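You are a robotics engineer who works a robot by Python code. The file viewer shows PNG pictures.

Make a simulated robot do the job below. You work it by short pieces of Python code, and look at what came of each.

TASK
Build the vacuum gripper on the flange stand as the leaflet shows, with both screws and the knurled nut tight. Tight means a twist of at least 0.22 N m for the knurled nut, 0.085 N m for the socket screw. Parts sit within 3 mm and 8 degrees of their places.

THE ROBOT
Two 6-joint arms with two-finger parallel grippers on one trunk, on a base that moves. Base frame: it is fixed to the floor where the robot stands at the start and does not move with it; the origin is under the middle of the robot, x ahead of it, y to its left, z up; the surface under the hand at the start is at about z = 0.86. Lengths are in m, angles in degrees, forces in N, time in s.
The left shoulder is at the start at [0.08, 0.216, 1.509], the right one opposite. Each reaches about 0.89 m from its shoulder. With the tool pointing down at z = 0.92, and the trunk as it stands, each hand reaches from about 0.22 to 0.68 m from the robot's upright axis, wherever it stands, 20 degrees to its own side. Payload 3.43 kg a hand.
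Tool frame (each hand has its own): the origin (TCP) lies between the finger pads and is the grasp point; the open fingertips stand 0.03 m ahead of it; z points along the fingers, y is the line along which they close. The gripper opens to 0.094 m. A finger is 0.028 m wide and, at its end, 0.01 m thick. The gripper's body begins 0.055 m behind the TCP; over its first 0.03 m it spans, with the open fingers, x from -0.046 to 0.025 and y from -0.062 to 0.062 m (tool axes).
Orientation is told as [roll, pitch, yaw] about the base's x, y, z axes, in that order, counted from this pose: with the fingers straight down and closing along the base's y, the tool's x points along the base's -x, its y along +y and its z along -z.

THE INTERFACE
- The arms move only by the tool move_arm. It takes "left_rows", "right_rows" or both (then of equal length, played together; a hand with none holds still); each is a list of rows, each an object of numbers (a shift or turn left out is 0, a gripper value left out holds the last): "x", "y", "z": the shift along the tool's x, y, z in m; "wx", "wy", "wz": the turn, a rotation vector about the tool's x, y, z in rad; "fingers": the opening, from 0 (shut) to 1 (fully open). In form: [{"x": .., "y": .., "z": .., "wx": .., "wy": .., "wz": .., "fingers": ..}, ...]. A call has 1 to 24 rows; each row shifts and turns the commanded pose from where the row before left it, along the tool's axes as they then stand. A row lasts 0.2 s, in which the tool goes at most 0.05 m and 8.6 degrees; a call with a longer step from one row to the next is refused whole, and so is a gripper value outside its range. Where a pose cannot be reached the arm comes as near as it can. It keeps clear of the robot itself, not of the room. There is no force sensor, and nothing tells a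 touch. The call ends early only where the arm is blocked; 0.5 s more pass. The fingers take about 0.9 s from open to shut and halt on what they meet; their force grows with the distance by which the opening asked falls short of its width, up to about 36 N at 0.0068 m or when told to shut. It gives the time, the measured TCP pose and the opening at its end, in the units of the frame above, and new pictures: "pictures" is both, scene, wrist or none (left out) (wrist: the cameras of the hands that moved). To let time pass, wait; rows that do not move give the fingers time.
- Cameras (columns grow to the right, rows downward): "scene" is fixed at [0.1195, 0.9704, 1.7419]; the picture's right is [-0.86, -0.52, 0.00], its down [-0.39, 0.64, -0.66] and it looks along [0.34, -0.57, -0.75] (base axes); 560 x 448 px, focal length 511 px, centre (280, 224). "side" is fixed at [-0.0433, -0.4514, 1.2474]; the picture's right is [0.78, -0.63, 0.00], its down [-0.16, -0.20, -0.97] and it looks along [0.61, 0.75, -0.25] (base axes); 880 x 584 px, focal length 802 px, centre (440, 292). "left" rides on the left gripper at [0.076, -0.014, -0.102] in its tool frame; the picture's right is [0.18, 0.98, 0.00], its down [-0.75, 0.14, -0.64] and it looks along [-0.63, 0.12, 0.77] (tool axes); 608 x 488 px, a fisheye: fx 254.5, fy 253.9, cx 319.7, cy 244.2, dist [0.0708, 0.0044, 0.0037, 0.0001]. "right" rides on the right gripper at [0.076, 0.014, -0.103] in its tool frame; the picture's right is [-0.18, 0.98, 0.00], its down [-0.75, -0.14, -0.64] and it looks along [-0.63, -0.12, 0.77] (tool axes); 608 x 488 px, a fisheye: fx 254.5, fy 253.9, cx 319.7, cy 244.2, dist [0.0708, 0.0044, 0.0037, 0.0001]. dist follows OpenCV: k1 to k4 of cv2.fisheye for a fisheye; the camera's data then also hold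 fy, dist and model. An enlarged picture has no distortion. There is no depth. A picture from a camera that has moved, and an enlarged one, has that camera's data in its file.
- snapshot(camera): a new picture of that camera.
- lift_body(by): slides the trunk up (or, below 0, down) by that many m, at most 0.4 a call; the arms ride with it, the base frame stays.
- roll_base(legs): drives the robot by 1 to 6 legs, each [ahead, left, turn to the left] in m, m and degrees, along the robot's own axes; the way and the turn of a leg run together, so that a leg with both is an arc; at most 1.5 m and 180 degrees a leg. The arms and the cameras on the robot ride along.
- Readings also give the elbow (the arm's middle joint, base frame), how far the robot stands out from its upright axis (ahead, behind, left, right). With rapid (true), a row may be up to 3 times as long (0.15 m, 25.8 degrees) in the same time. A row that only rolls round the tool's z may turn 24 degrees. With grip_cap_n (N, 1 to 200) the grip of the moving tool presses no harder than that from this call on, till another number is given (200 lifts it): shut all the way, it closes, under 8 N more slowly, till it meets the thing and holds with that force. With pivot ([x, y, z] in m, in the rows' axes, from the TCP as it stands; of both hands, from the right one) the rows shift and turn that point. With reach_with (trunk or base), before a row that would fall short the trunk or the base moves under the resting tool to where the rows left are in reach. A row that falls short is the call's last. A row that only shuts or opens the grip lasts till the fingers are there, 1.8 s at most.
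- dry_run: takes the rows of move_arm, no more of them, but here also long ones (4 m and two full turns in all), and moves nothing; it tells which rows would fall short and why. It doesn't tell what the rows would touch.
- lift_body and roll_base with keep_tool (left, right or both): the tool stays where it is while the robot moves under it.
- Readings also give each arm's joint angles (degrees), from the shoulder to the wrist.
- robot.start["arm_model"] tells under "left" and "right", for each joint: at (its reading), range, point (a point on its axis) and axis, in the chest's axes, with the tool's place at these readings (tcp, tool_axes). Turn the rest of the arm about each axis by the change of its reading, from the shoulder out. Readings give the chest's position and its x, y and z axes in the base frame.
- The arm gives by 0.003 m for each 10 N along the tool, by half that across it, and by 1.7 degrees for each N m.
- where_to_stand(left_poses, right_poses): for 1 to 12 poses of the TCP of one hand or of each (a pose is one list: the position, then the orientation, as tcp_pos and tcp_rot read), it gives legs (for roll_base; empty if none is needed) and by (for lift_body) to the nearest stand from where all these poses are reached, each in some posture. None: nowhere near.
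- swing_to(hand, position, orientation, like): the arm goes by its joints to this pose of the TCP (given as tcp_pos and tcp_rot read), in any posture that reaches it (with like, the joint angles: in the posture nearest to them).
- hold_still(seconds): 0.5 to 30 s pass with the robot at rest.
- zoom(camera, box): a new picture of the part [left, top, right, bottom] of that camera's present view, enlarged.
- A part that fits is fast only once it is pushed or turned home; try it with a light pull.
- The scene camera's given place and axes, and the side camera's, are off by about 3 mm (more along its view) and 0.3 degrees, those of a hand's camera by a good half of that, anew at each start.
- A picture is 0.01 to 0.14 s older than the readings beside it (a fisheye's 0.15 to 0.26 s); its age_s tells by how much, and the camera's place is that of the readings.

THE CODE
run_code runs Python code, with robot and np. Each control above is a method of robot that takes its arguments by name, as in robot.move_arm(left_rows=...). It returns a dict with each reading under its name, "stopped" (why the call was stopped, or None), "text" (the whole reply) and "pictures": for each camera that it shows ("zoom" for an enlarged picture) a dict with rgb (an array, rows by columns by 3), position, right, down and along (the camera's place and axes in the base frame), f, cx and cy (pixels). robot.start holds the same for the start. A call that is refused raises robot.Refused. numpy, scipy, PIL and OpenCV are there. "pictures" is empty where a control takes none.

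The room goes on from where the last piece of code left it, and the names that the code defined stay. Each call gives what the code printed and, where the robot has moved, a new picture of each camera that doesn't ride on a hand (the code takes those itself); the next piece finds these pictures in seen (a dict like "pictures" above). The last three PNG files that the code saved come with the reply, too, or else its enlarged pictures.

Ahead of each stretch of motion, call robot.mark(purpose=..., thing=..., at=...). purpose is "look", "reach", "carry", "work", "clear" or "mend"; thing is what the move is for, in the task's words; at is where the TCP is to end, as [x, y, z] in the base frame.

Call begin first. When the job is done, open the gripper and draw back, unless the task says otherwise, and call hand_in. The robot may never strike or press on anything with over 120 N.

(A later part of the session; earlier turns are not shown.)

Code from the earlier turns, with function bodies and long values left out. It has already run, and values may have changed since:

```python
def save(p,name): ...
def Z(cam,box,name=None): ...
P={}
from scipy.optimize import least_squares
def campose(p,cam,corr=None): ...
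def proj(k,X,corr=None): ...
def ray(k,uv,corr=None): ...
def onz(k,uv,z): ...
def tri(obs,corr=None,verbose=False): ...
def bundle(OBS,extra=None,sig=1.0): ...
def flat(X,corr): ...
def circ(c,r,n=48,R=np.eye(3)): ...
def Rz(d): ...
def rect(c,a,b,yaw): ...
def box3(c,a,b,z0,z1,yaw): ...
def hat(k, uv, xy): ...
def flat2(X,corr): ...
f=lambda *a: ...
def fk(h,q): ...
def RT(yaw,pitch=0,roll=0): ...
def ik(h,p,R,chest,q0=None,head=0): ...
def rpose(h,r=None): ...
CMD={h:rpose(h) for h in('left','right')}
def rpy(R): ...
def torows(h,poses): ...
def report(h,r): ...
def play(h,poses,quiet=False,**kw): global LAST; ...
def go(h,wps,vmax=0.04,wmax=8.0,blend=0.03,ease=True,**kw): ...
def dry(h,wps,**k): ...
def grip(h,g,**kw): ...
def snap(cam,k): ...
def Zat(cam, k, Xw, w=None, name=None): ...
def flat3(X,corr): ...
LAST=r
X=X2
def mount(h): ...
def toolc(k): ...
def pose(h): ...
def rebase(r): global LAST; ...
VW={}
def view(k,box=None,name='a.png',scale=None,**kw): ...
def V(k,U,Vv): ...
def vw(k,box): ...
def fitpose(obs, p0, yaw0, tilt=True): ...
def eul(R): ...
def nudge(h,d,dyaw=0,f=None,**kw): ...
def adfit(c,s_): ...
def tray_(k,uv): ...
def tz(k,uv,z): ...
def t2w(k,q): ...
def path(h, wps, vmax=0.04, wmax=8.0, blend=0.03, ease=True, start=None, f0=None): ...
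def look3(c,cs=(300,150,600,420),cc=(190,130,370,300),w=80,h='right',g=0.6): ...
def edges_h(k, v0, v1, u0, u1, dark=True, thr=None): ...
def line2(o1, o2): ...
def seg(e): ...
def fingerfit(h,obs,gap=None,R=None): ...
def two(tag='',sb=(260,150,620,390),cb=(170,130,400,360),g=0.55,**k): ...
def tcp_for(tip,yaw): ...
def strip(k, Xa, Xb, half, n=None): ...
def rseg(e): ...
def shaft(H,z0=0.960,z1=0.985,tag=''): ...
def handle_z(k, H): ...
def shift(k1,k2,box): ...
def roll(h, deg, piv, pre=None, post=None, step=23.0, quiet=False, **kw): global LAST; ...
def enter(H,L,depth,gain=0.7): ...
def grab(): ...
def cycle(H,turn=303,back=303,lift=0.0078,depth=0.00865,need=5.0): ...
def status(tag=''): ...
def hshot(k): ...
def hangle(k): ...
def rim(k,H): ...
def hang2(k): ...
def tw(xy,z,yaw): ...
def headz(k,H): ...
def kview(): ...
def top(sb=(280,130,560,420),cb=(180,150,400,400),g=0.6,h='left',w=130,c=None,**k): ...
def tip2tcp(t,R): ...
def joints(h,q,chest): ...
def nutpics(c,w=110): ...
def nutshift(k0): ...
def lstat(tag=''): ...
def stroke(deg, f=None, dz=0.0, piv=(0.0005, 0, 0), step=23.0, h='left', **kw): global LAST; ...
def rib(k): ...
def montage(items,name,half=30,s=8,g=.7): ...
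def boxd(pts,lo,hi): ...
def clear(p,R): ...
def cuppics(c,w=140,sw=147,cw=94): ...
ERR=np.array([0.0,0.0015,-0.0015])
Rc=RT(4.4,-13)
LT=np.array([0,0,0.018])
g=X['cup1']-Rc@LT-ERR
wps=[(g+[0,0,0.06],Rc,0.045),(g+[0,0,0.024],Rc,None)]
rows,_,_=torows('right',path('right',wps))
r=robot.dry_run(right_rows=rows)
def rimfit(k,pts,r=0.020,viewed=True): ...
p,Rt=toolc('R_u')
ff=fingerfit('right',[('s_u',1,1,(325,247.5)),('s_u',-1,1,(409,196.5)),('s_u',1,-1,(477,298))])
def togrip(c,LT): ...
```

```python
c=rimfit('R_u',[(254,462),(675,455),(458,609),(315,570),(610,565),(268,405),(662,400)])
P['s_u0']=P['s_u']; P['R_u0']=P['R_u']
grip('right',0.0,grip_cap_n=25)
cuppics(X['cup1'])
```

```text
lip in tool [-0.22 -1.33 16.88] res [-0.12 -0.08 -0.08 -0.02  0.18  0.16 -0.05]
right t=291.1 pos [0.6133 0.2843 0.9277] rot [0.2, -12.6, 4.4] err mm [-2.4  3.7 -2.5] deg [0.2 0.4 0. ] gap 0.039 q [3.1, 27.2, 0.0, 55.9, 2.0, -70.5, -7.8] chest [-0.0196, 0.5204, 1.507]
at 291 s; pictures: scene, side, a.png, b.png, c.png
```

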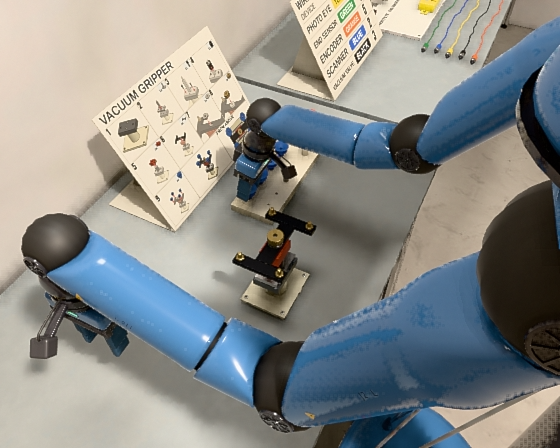

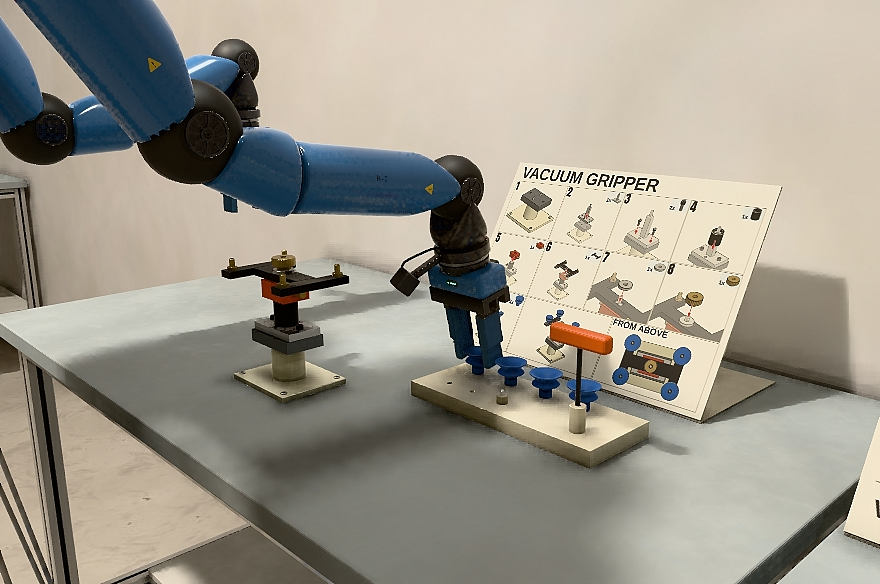

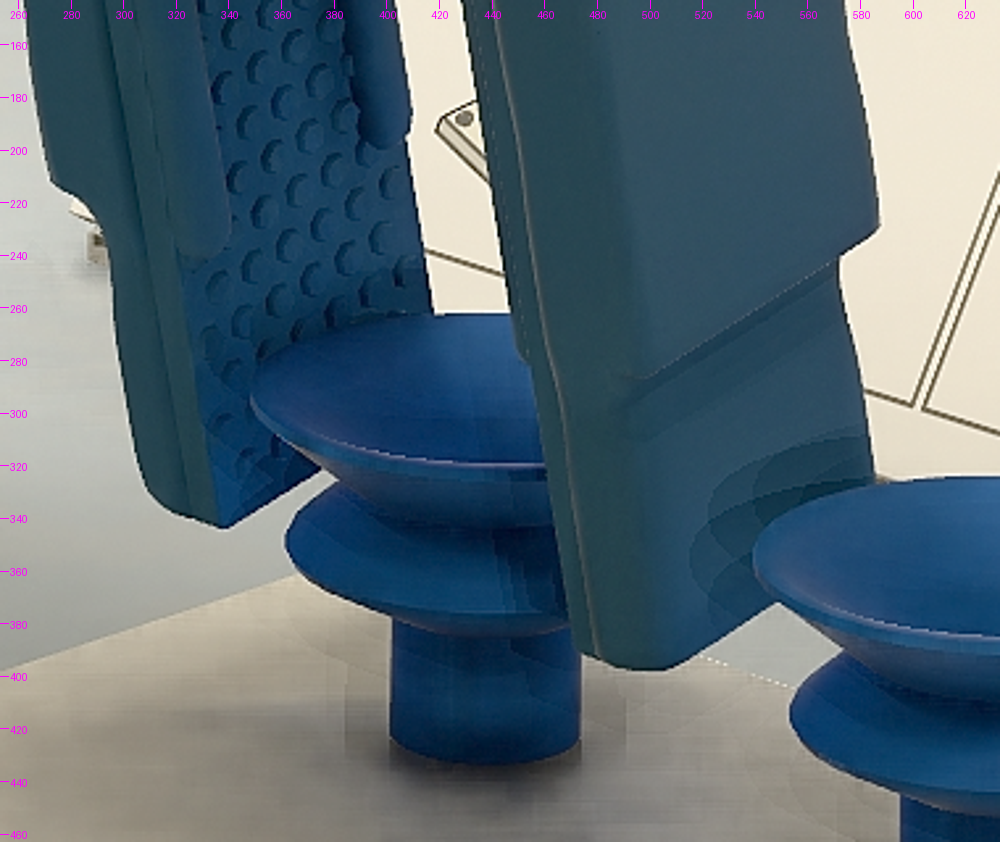

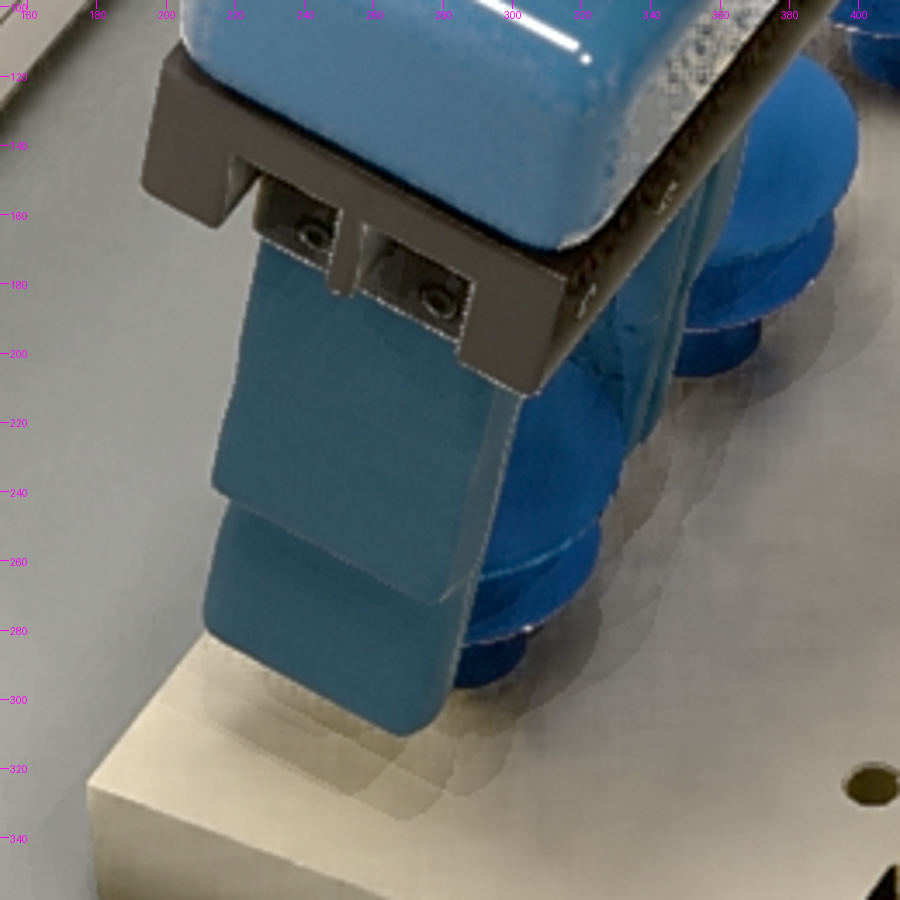

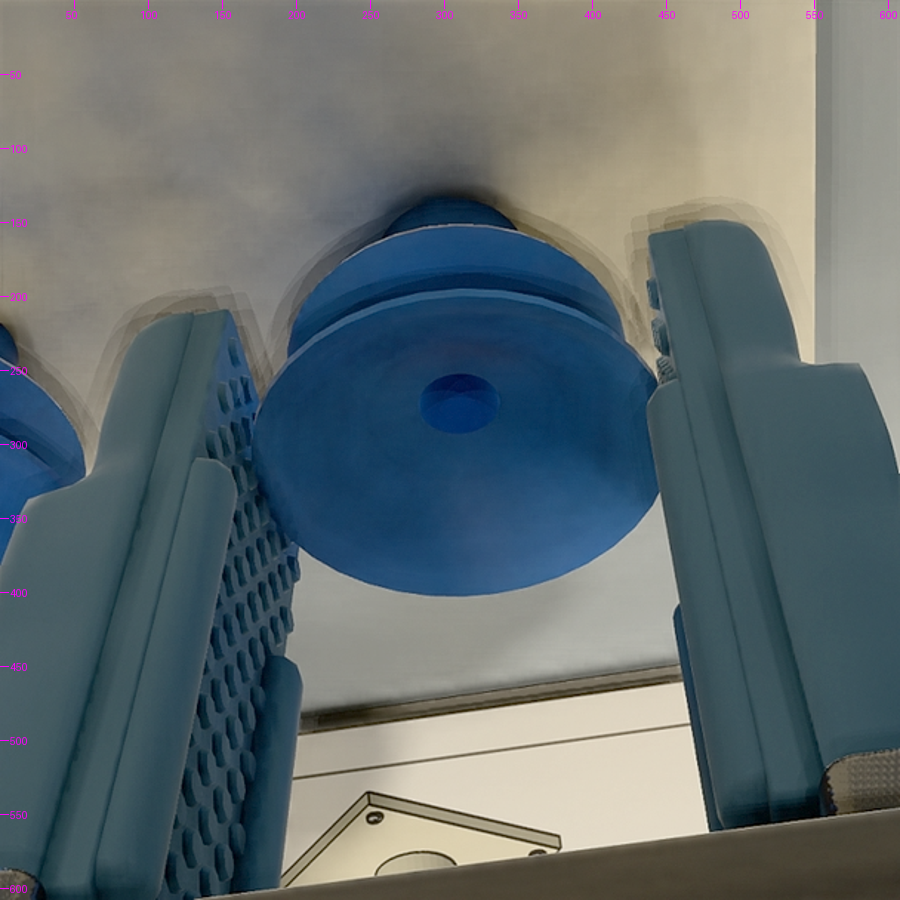

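```python
c=rimfit('R_u',[(253,445),(455,596),(320,563),(610,550),(270,388),(655,490),(640,368)])
P['R_held']=P['R_u']; VW['R_held']=VW['R_u']
def carrycup(k,c,via,err=(0,0.002,-0.001),hover=0.007,top=1.092):
    p,R=CMD['right']; t=X['n'+k]+[0,0,0.030+hover]-R@c-np.array(err)
    robot.mark(purpose='carry',thing='suction cup',at=(t-[0,0,hover+0.01]).round(4).tolist())
    wps=[(p+[0,0,0.04],R,None)]+[(np.array(v,float),R,None) for v in via]+[(np.array([t[0],t[1],top]),R,None),(t,R,None)]
    rows,_,_=torows('right',path('right',wps,blend=0.02)); r=robot.dry_run(right_rows=rows[:24]); print(len(rows),r['text'])
    if 'every row' in r['text']: go('right',wps,blend=0.02); return True
def nippics(k,w=130):
    c=X['n'+k]+[0,0,0.008]; Zat('side','s_u',c,147); Zat('scene','c_u',c,94); Zat('right','R_u',c,w)
    u,v=proj('s_u',c); view('s_u',(u-150,v-170,u+150,v+110),'a.png',gamma=.65)
    u,v=proj('c_u',c); view('c_u',(u-100,v-120,u+100,v+80),'b.png',gamma=.65)
    view('R_u',None,'c.png',gamma=.65,grid=50)
if carrycup('NL',np.array([-0.0002,-0.0003,0.0172]),[(0.545,0.345,1.092)]): nippics('NL'); pose('right')
```

```text
lip in tool [-1.18 -0.69 18.95] res [-0.14 -0.16  0.01  0.38  0.19 -0.22 -0.07]
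12 every row is in reach
right t=294.0 pos [0.3885 0.5194 1.078 ] rot [0.4, -12.5, 4.4] err mm [ 0.3  2.8 -1. ] deg [0.4 0.5 0.1] gap 0.039 q [-36.2, 3.6, 0.0, 116.9, -6.8, -109.4, 29.1] chest [-0.0192, 0.5199, 1.507]  
right cam-pose [0.3891 0.5185 1.0777] [  0.39 -12.56   4.31] - cmd mm [ 0.9  1.9 -1.3] deg [ 0.34  0.47 -0.  ]
at 294 s; pictures: scene, side, a.png, b.png, c.png
```

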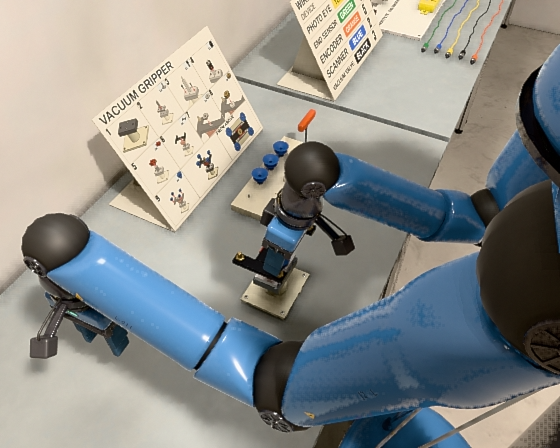

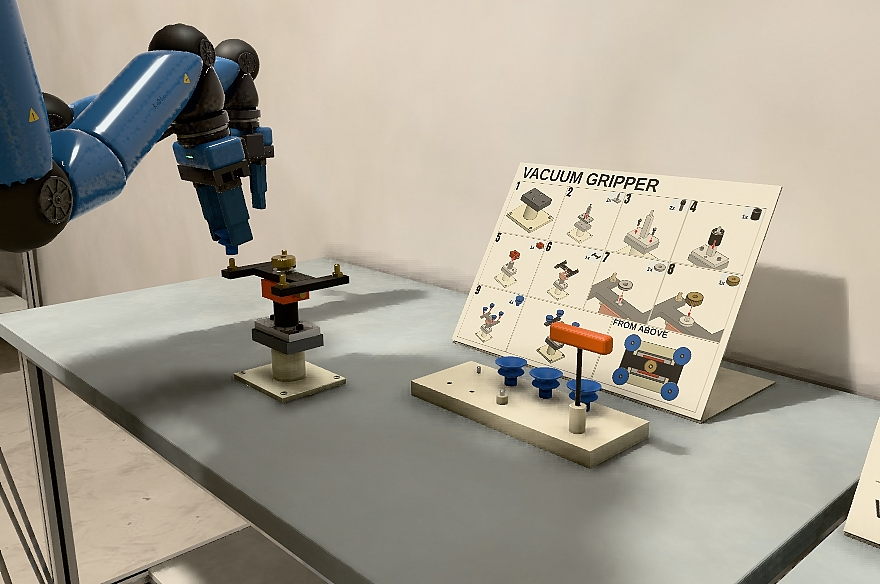

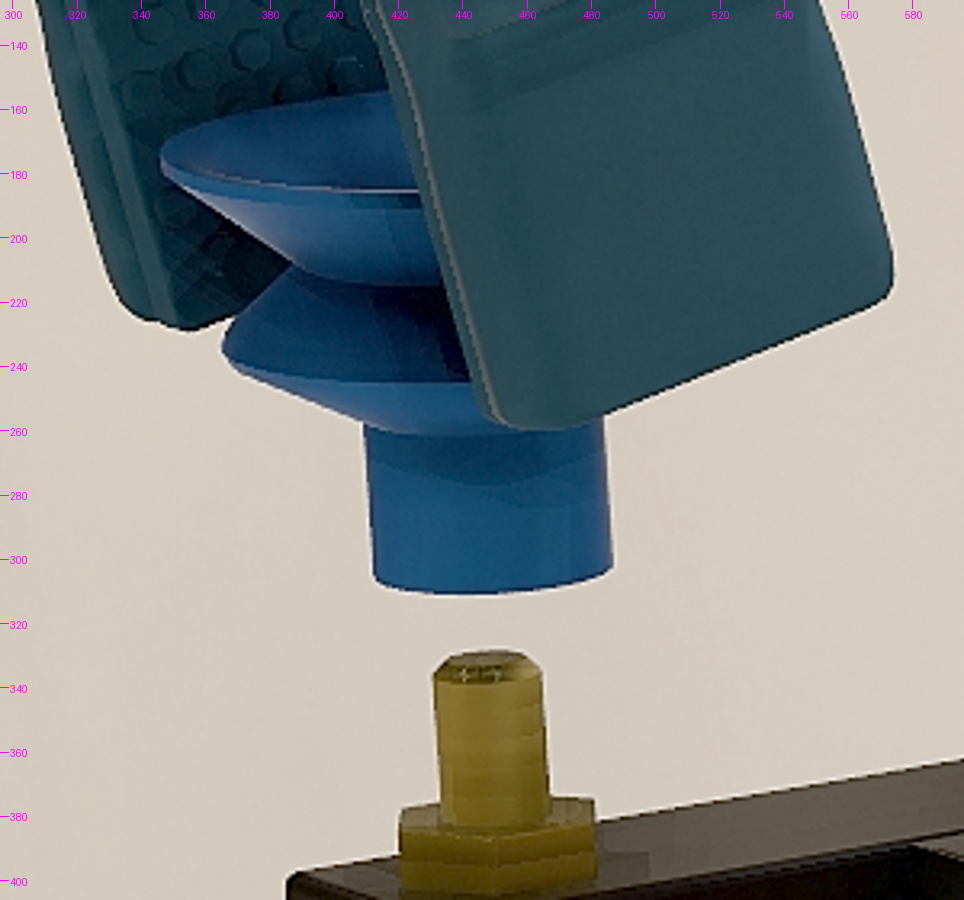

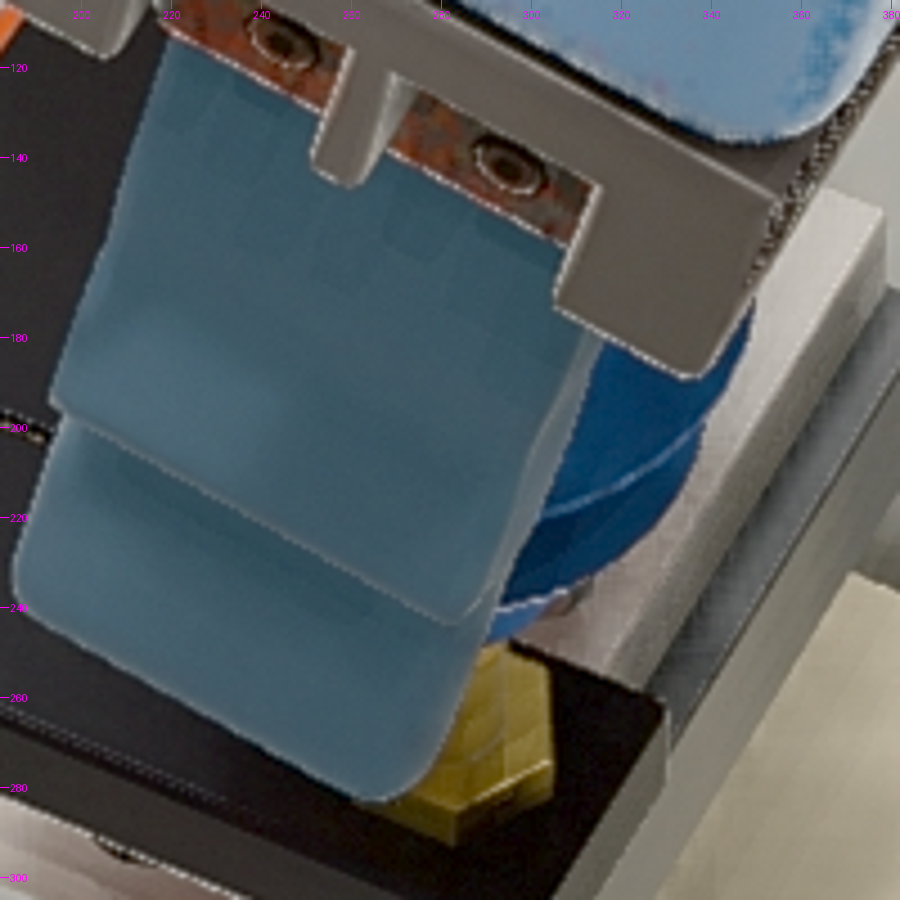

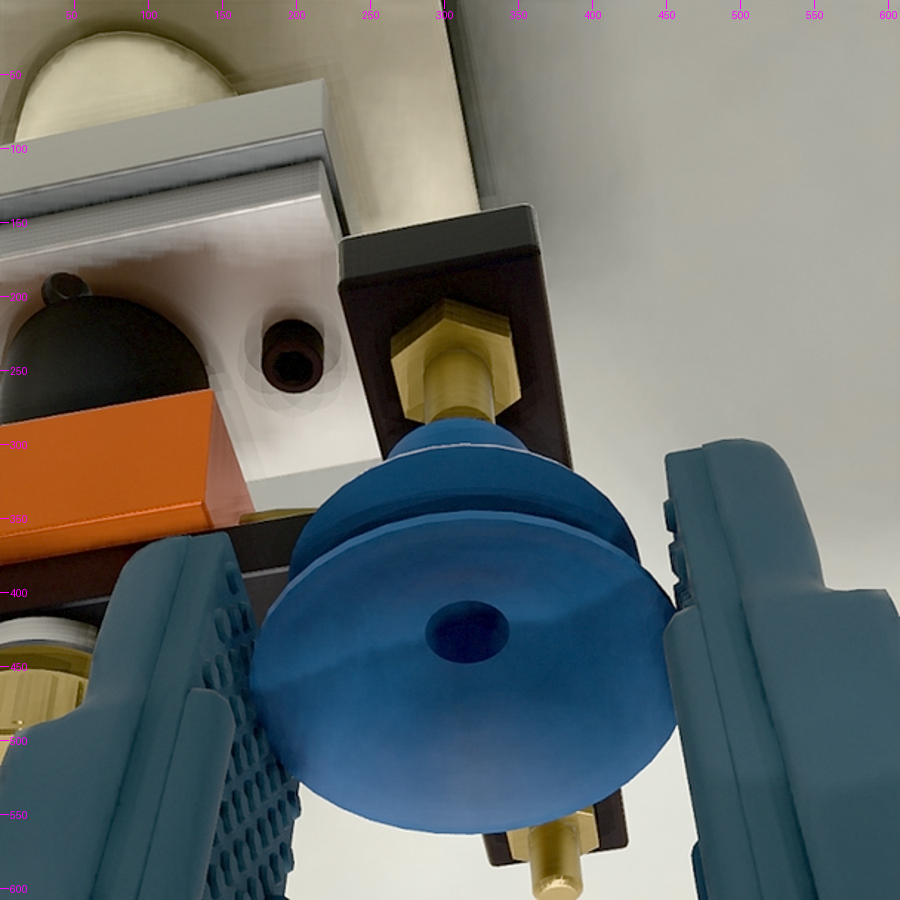

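```python
def circ(k,pts,z,r,c0):
    Q=np.array([onz(k,V(k,*uv),z)[:2] for uv in pts])
    s=least_squares(lambda c:(np.linalg.norm(Q-c,axis=1)-r)*1000,c0[:2],x_scale=1e-3); return s.x,np.round(s.fun,2)
view('R_u',(230,170,400,340),'c.png',gamma=.55)
print(hat('s_u',(449.5,303.5),X['nNL']),hat('s_u',(447.5,331),X['nNL']),hat('s_u',(450.3,380),X['nNL']))
```

```text
(np.float64(1.030486637262943), np.float64(0.0006772677504545862)) (np.float64(1.0243530990588734), np.float64(-0.0001530624374429698)) (np.float64(1.0133032364973267), np.float64(-0.0002807335928463265))
at 294 s; pictures: c.png
```

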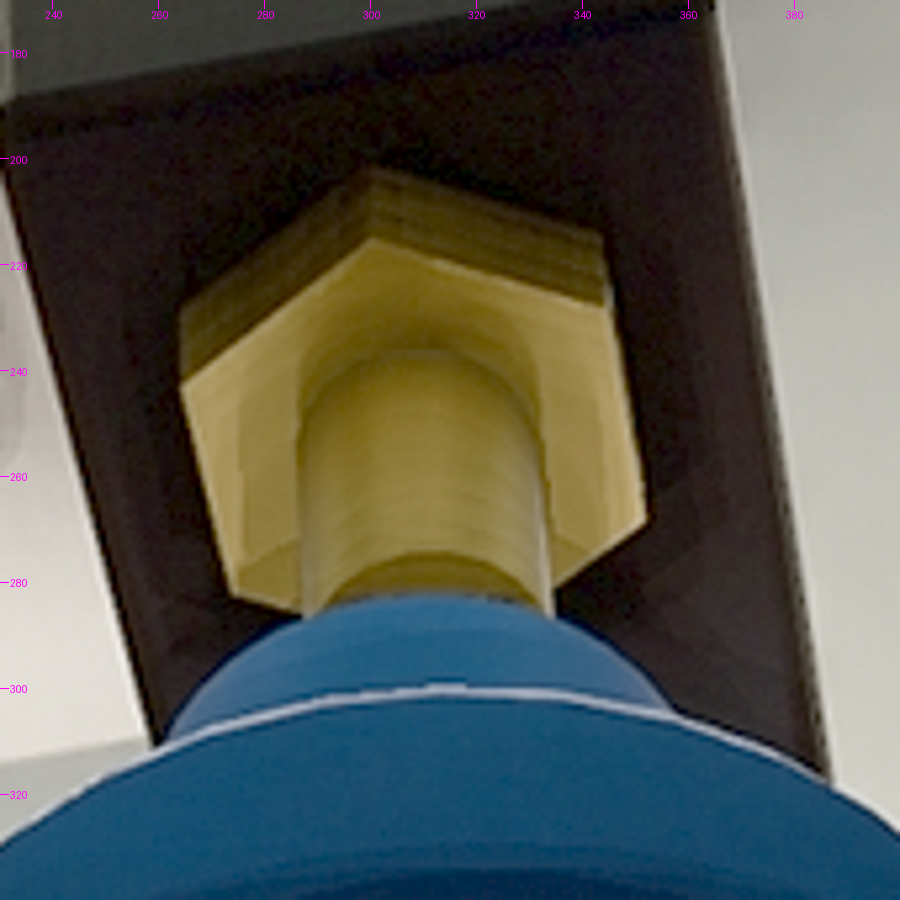

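```python
def offs(k,hexpairs,arc,sneck,snip,zhex=1.0141):
    n=X['n'+k]; zb,lb=hat('s_u',sneck,n); zt,lt=hat('s_u',snip,n)
    H=np.mean([onz('R_u',V('R_u',*uv),zhex)[:2] for uv in hexpairs],axis=0)
    c,res=circ('R_u',arc,zb,0.008,n); dh=c-H
    o,d=ray('s_u',snip); m=np.array([d[1],-d[0]]); m/=np.linalg.norm(m)
    y=CMD['right'][1][:2,1]
    sol=np.linalg.solve(np.array([m,y]),[lb-lt,dh@y])
    print('gap mm %.1f'%((zb-zt)*1000),'hand cam alone',np.round(dh*1000,2),res,'side lateral %.2f'%((lb-lt)*1000),'joint',np.round(sol*1000,2)); return sol,zb-zt
off,gap=offs('NL',[(183,385),(648,522),(610,305),(232,595)],[(165,742),(200,688),(255,640),(330,607),(425,593),(520,603),(590,635),(645,680),(668,708)],(449.5,303.5),(447.5,331))
```

```text
gap mm 6.1 hand cam alone [ 1.06 -0.69] [-0.07 -0.02  0.05  0.02 -0.01  0.05 -0.02 -0.04 -0.02] side lateral 0.83 joint [ 0.59 -0.72]
at 294 s; pictures: none, as the robot has not moved
```

```python
p,R=CMD['right']; d=np.array([-0.0007,0.0007,0])
go('right',[(p+d+[0,0,-0.003],R,None),(p+d+[0,0,-0.012],R,None)],vmax=0.005,blend=0.002)
P['s_prev']=P['s_u']; nippics('NL'); pose('right')
```

```text
right t=295.0 pos [0.3885 0.52   1.0709] rot [0.1, -13.0, 4.4] err mm [1.  2.7 3.9] deg [0.1 0.  0. ] gap 0.039 q [-36.6, 3.1, 0.0, 115.8, -7.2, -107.7, 29.6] chest [-0.0219, 0.5188, 1.5095]  
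right cam-pose [0.3875 0.5201 1.0696] [  0.09 -12.88   4.43] - cmd mm [0.1 2.8 2.6] deg [0.08 0.12 0.05]
at 295 s; pictures: scene, side, a.png, b.png, c.png
```

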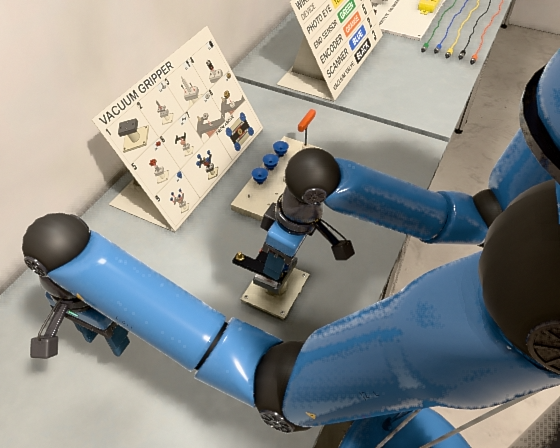

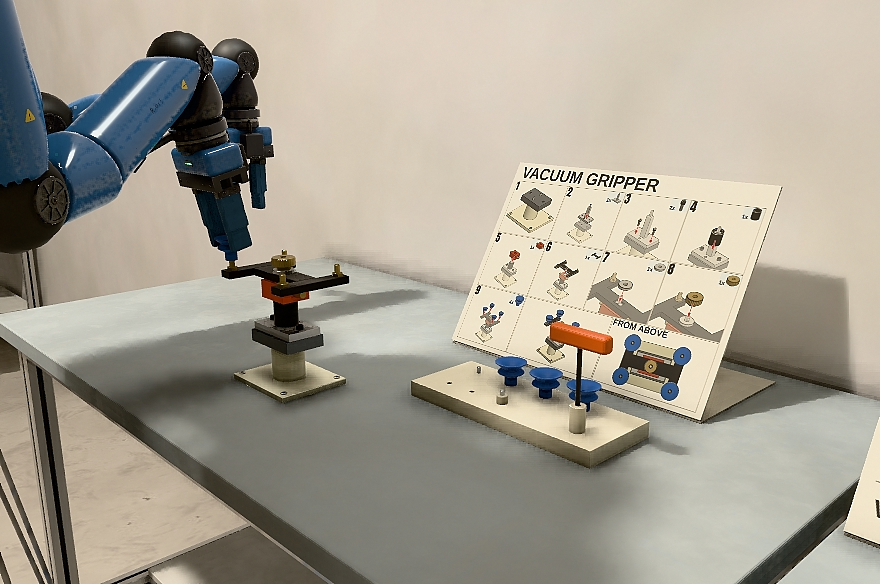

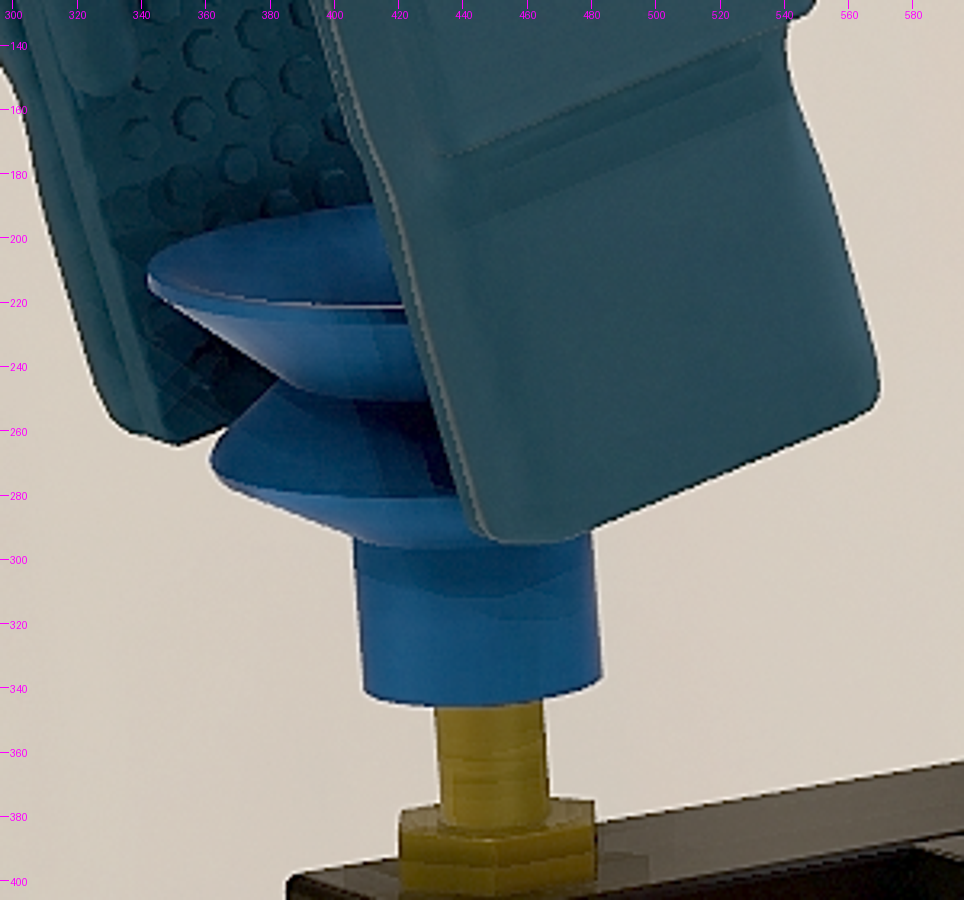

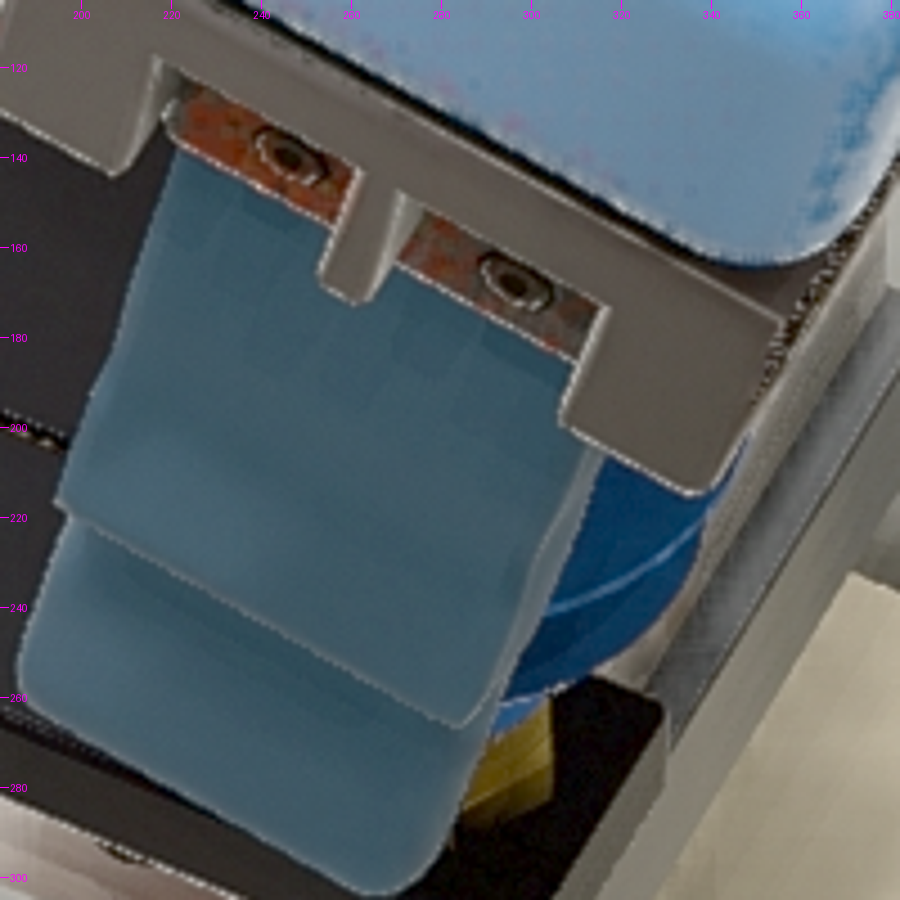

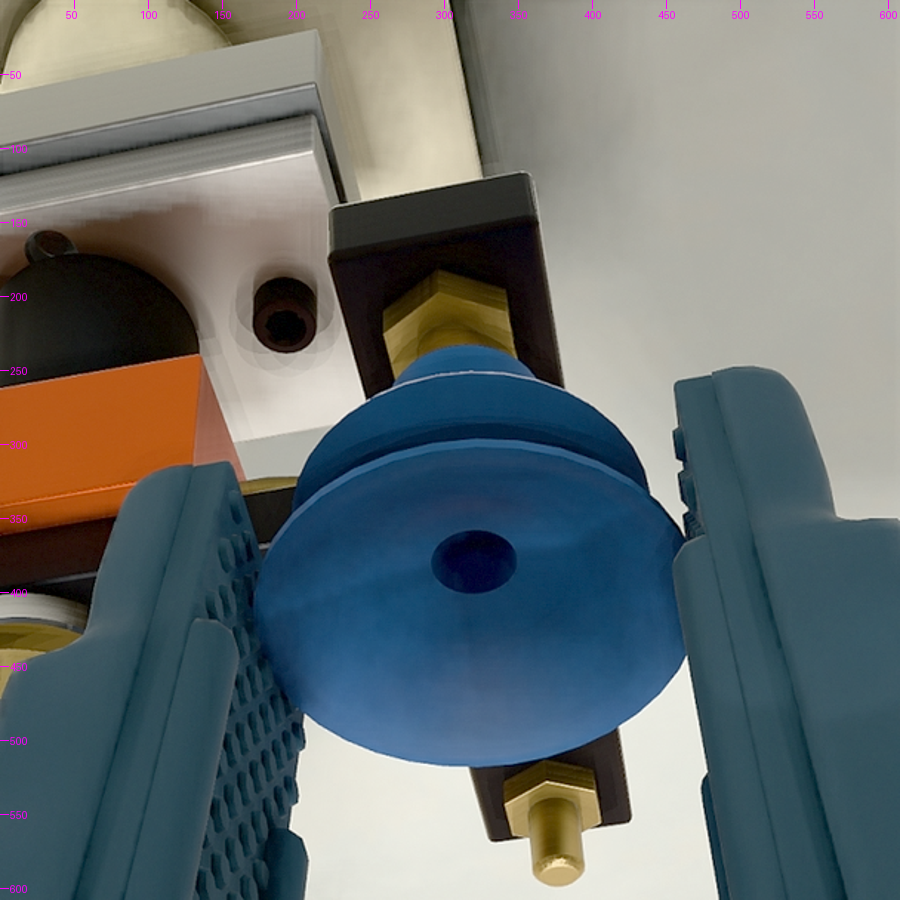

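```python
view('R_u',(230,150,400,320),'c.png',gamma=.55); view('s_u',(390,280,510,400),'a.png',gamma=.6)
print(LAST['text'])
```

```text
time: 295.0
left_tcp_pos: [0.5383, 0.7818, 1.0748]
left_tcp_rot: [0.1, -0.3, -84.7]
left_finger_gap: 0.0421
left_joint angles: [5.3, 22.8, 0.0, 90.1, 0.3, -112.8, -90.1]
left_elbow: [0.2319, 0.7541, 1.1878]
right_tcp_pos: [0.3885, 0.52, 1.0709]
right_tcp_rot: [0.1, -13.0, 4.4]
right_finger_gap: 0.039
right_joint angles: [-36.6, 3.1, 0.0, 115.8, -7.2, -107.7, 29.6]
right_elbow: [0.1052, 0.3376, 1.1492]
right joints allow a turn about the tool's z of: [140.0, -200.0]
trunk travel left (down, up): [-0.84, 0.0]
robot x, y, heading: [-0.0173, 0.5194, 0.0]
stands out: [0.609, 0.351, 0.362, 0.314]
chest position: [-0.0219, 0.5188, 1.5095]
chest axes: [[1.0, 0.0042, 0.0007], [-0.0042, 1.0, 0.0004], [-0.0007, -0.0004, 1.0]]
at 295 s; pictures: c.png, a.png
```

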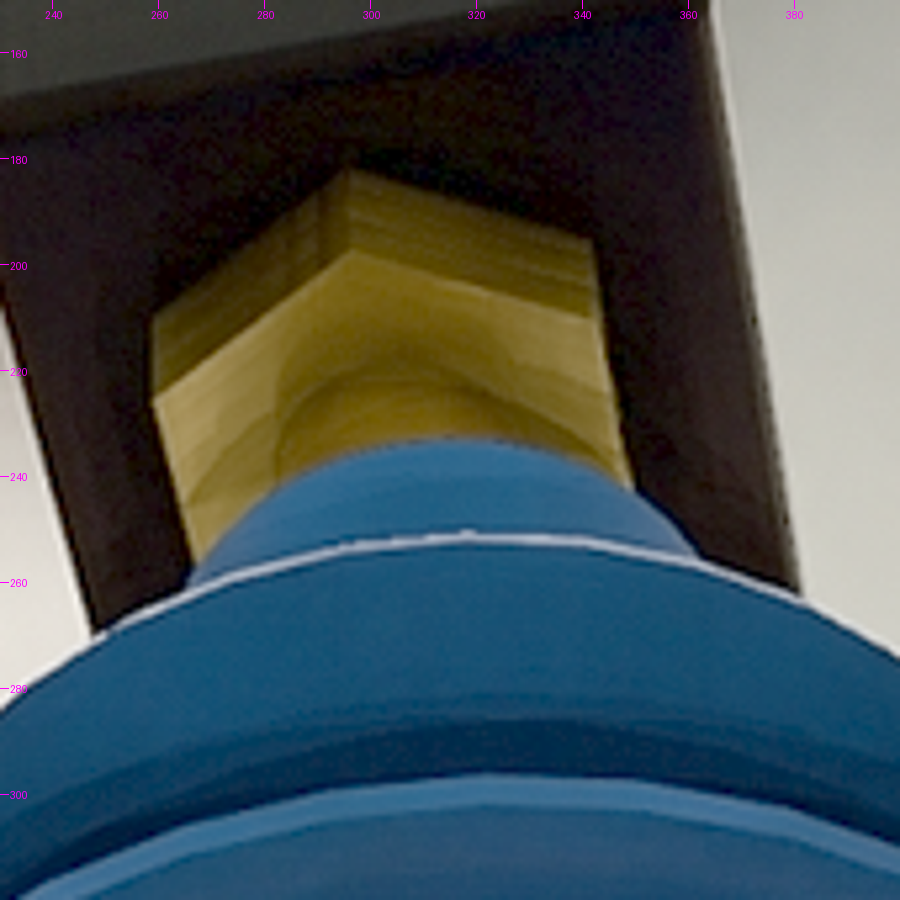

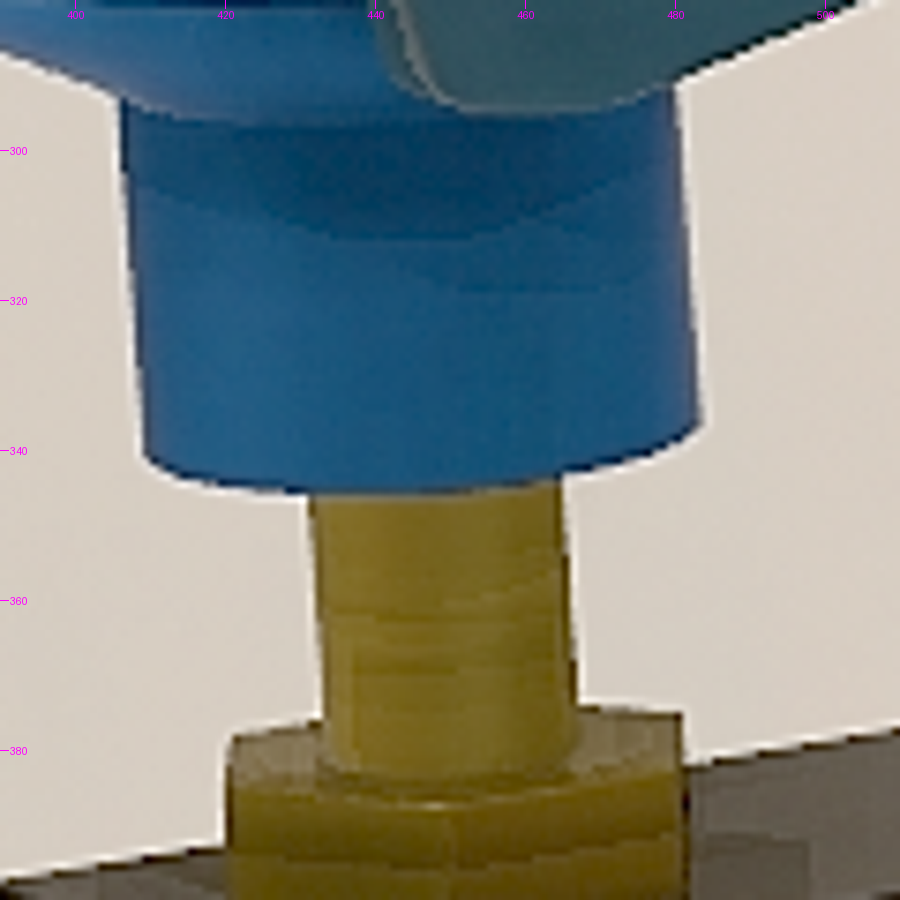

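```python
def hexc(pts,zhex=1.0141):
    # three neighbouring corners of the hexagon: centre = a + c - b
    a,b,c=[onz('R_u',V('R_u',*uv),zhex)[:2] for uv in pts]; return a+c-b
def offs2(k,hex3,arc,sneck,snip,zhex=1.0141):
    n=X['n'+k]; zb,lb=hat('s_u',sneck,n); zt,lt=hat('s_u',snip,n)
    H=hexc(hex3,zhex); c,res=circ('R_u',arc,zb,0.008,n); dh=c-H
    o,d=ray('s_u',snip); m=np.array([d[1],-d[0]]); m/=np.linalg.norm(m)
    y=CMD['right'][1][:2,1]
    sol=np.linalg.solve(np.array([m,y]),[lb-lt,dh@y])
    print('neck z %.4f'%zb,'hand cam alone',np.round(dh*1000,2),res,'side lateral %.2f'%((lb-lt)*1000),'joint',np.round(sol*1000,2)); return sol,zb
offs2('NL',[(153,403),(352,251),(598,321)],[(188,585),(220,535),(275,487),(345,452),(445,437),(545,448),(620,480),(670,520),(700,555)],(446.4,338.5),(448.2,346))
c=np.array([onz('R_u',V('R_u',*uv),1.0141)[:2] for uv in [(153,403),(352,251),(598,321)]]); print(np.linalg.norm(np.diff(c,axis=0),axis=1)*1000,np.linalg.norm(c[0]-c[2])*1000/3**.5)
```

```text
neck z 1.0227 hand cam alone [0.75 1.1 ] [-0.07 -0.01  0.02  0.07 -0.02  0.   -0.01 -0.04  0.  ] side lateral -0.27 joint [0.17 1.06]
[7.5444 7.3635] 7.465561169130799
at 295 s; pictures: none, as the robot has not moved
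```

```python
p,R=CMD['right']; d=np.array([-0.0002,-0.0012,0])
play('right',[(p+d*0.5+[0,0,0.0025],R,0.0),(p+d+[0,0,0.003],R,0.0),(p+d+[0,0,0.0015],R,0.0),(p+d+[0,0,-0.001],R,0.0)])
nippics('NL'); pose('right'); view('R_u',(230,150,400,320),'c.png',gamma=.55); view('s_u',(390,280,510,400),'a.png',gamma=.6)
```

```text
right t=296.1 pos [0.3868 0.5186 1.064 ] rot [0.2, -12.6, 4.3] err mm [-0.5  2.5 -2. ] deg [ 0.2  0.4 -0.1] gap 0.039 q [-36.3, 2.7, 0.0, 115.5, -6.7, -107.2, 29.5] chest [-0.0202, 0.5202, 1.5086]  
right cam-pose [0.3892 0.5184 1.0664] [  0.4  -12.52   4.4 ] - cmd mm [1.9 2.3 0.4] deg [0.35 0.51 0.09]
at 296 s; pictures: scene, side, b.png, c.png, a.png
```

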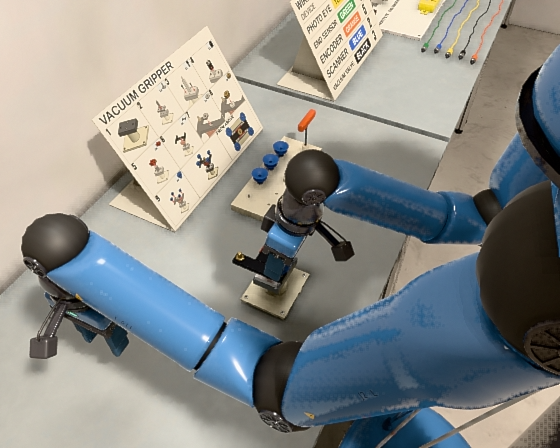

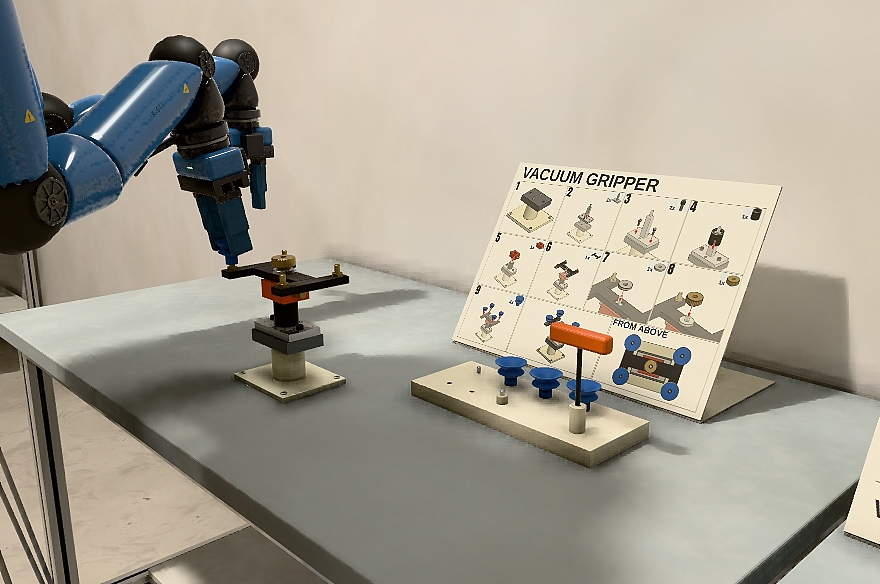

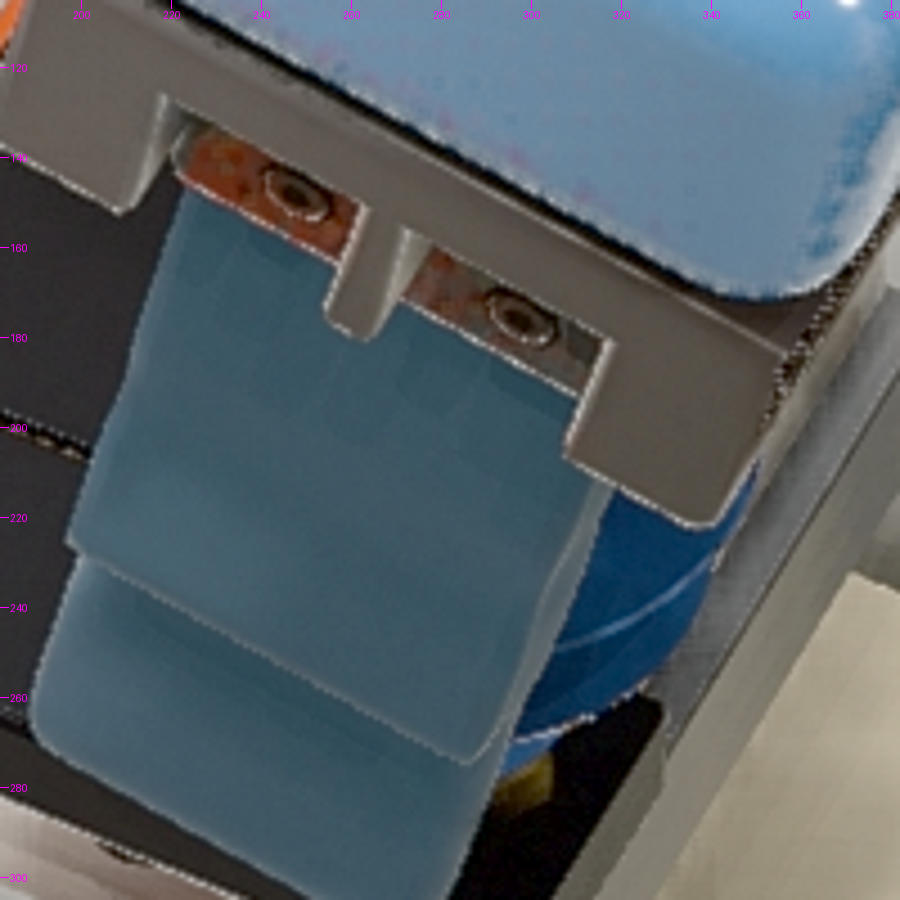

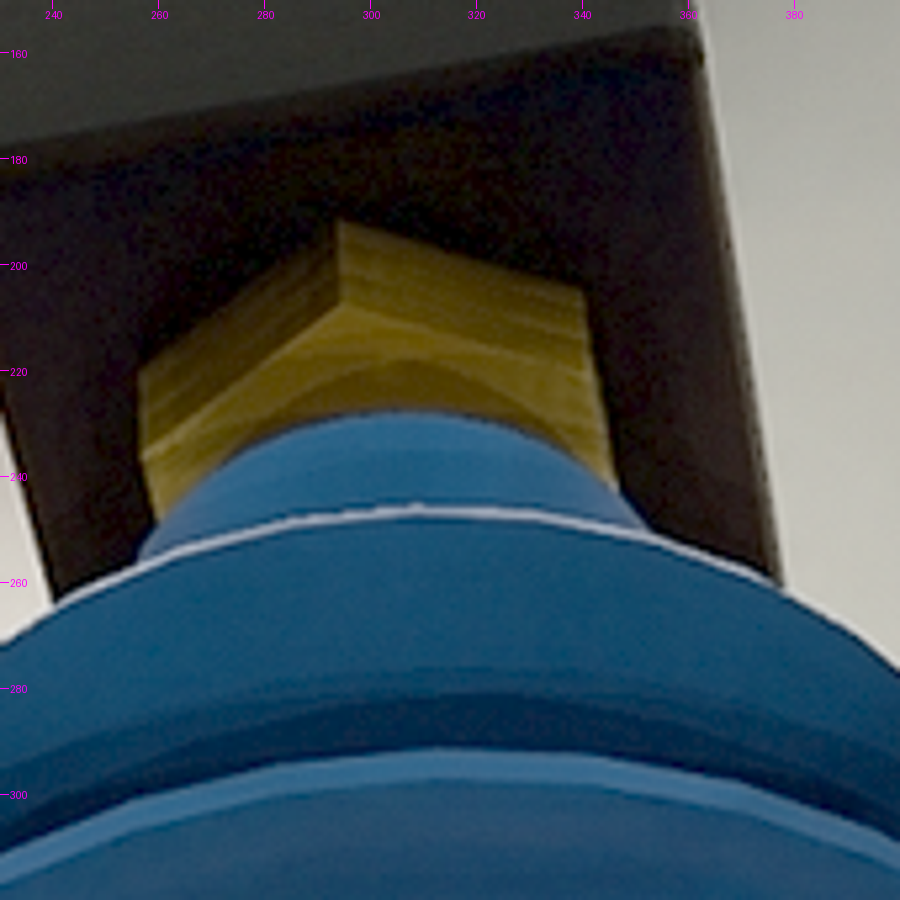

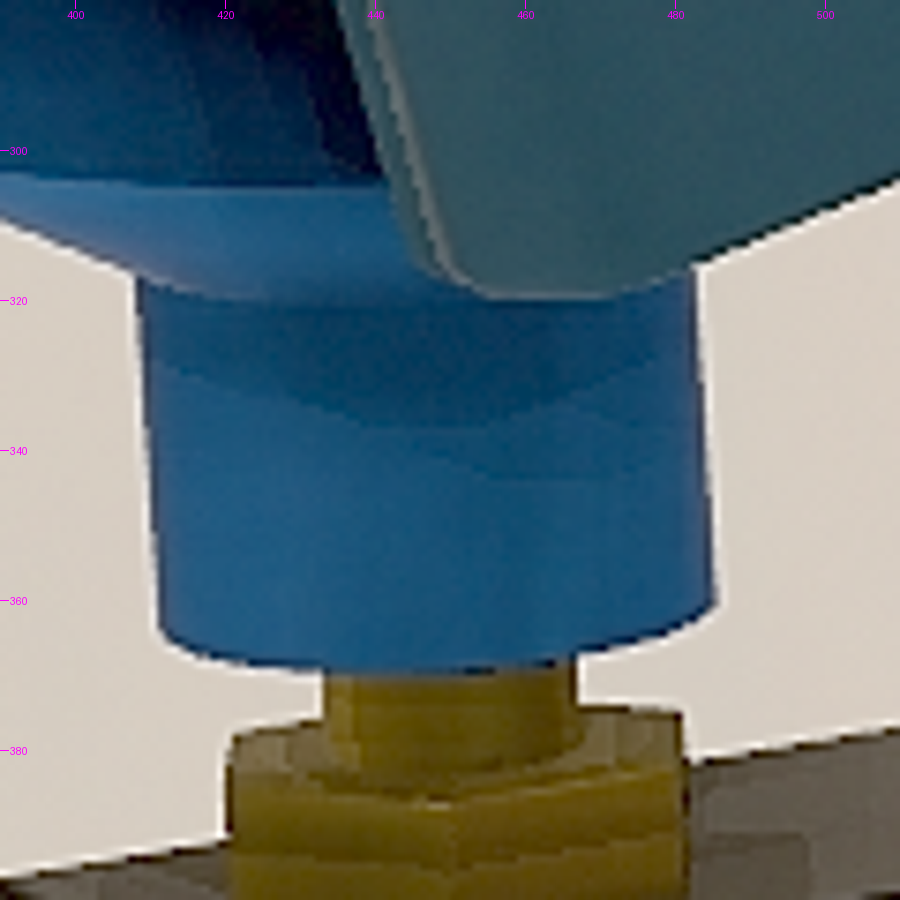

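```python
robot.mark(purpose='work',thing='suction cup',at=(CMD['right'][0]-[0,0,0.0035]).round(4).tolist())
nudge('right',[0.0001,0,-0.008],vmax=0.004)
nippics('NL'); pose('right'); view('s_u',(390,280,510,400),'a.png',gamma=.6)
```

```text
right t=297.1 pos [0.3883 0.5179 1.0607] rot [0.2, -12.7, 4.4] err mm [0.9 1.8 2.7] deg [0.2 0.3 0. ] gap 0.039 q [-36.3, 2.4, 0.0, 115.0, -6.9, -106.1, 29.6] chest [-0.0199, 0.5197, 1.5066]  
right cam-pose [0.3877 0.5192 1.0616] [  0.29 -12.78   4.42] - cmd mm [0.3 3.1 3.6] deg [0.27 0.24 0.09]
at 297 s; pictures: scene, side, b.png, c.png, a.png
```

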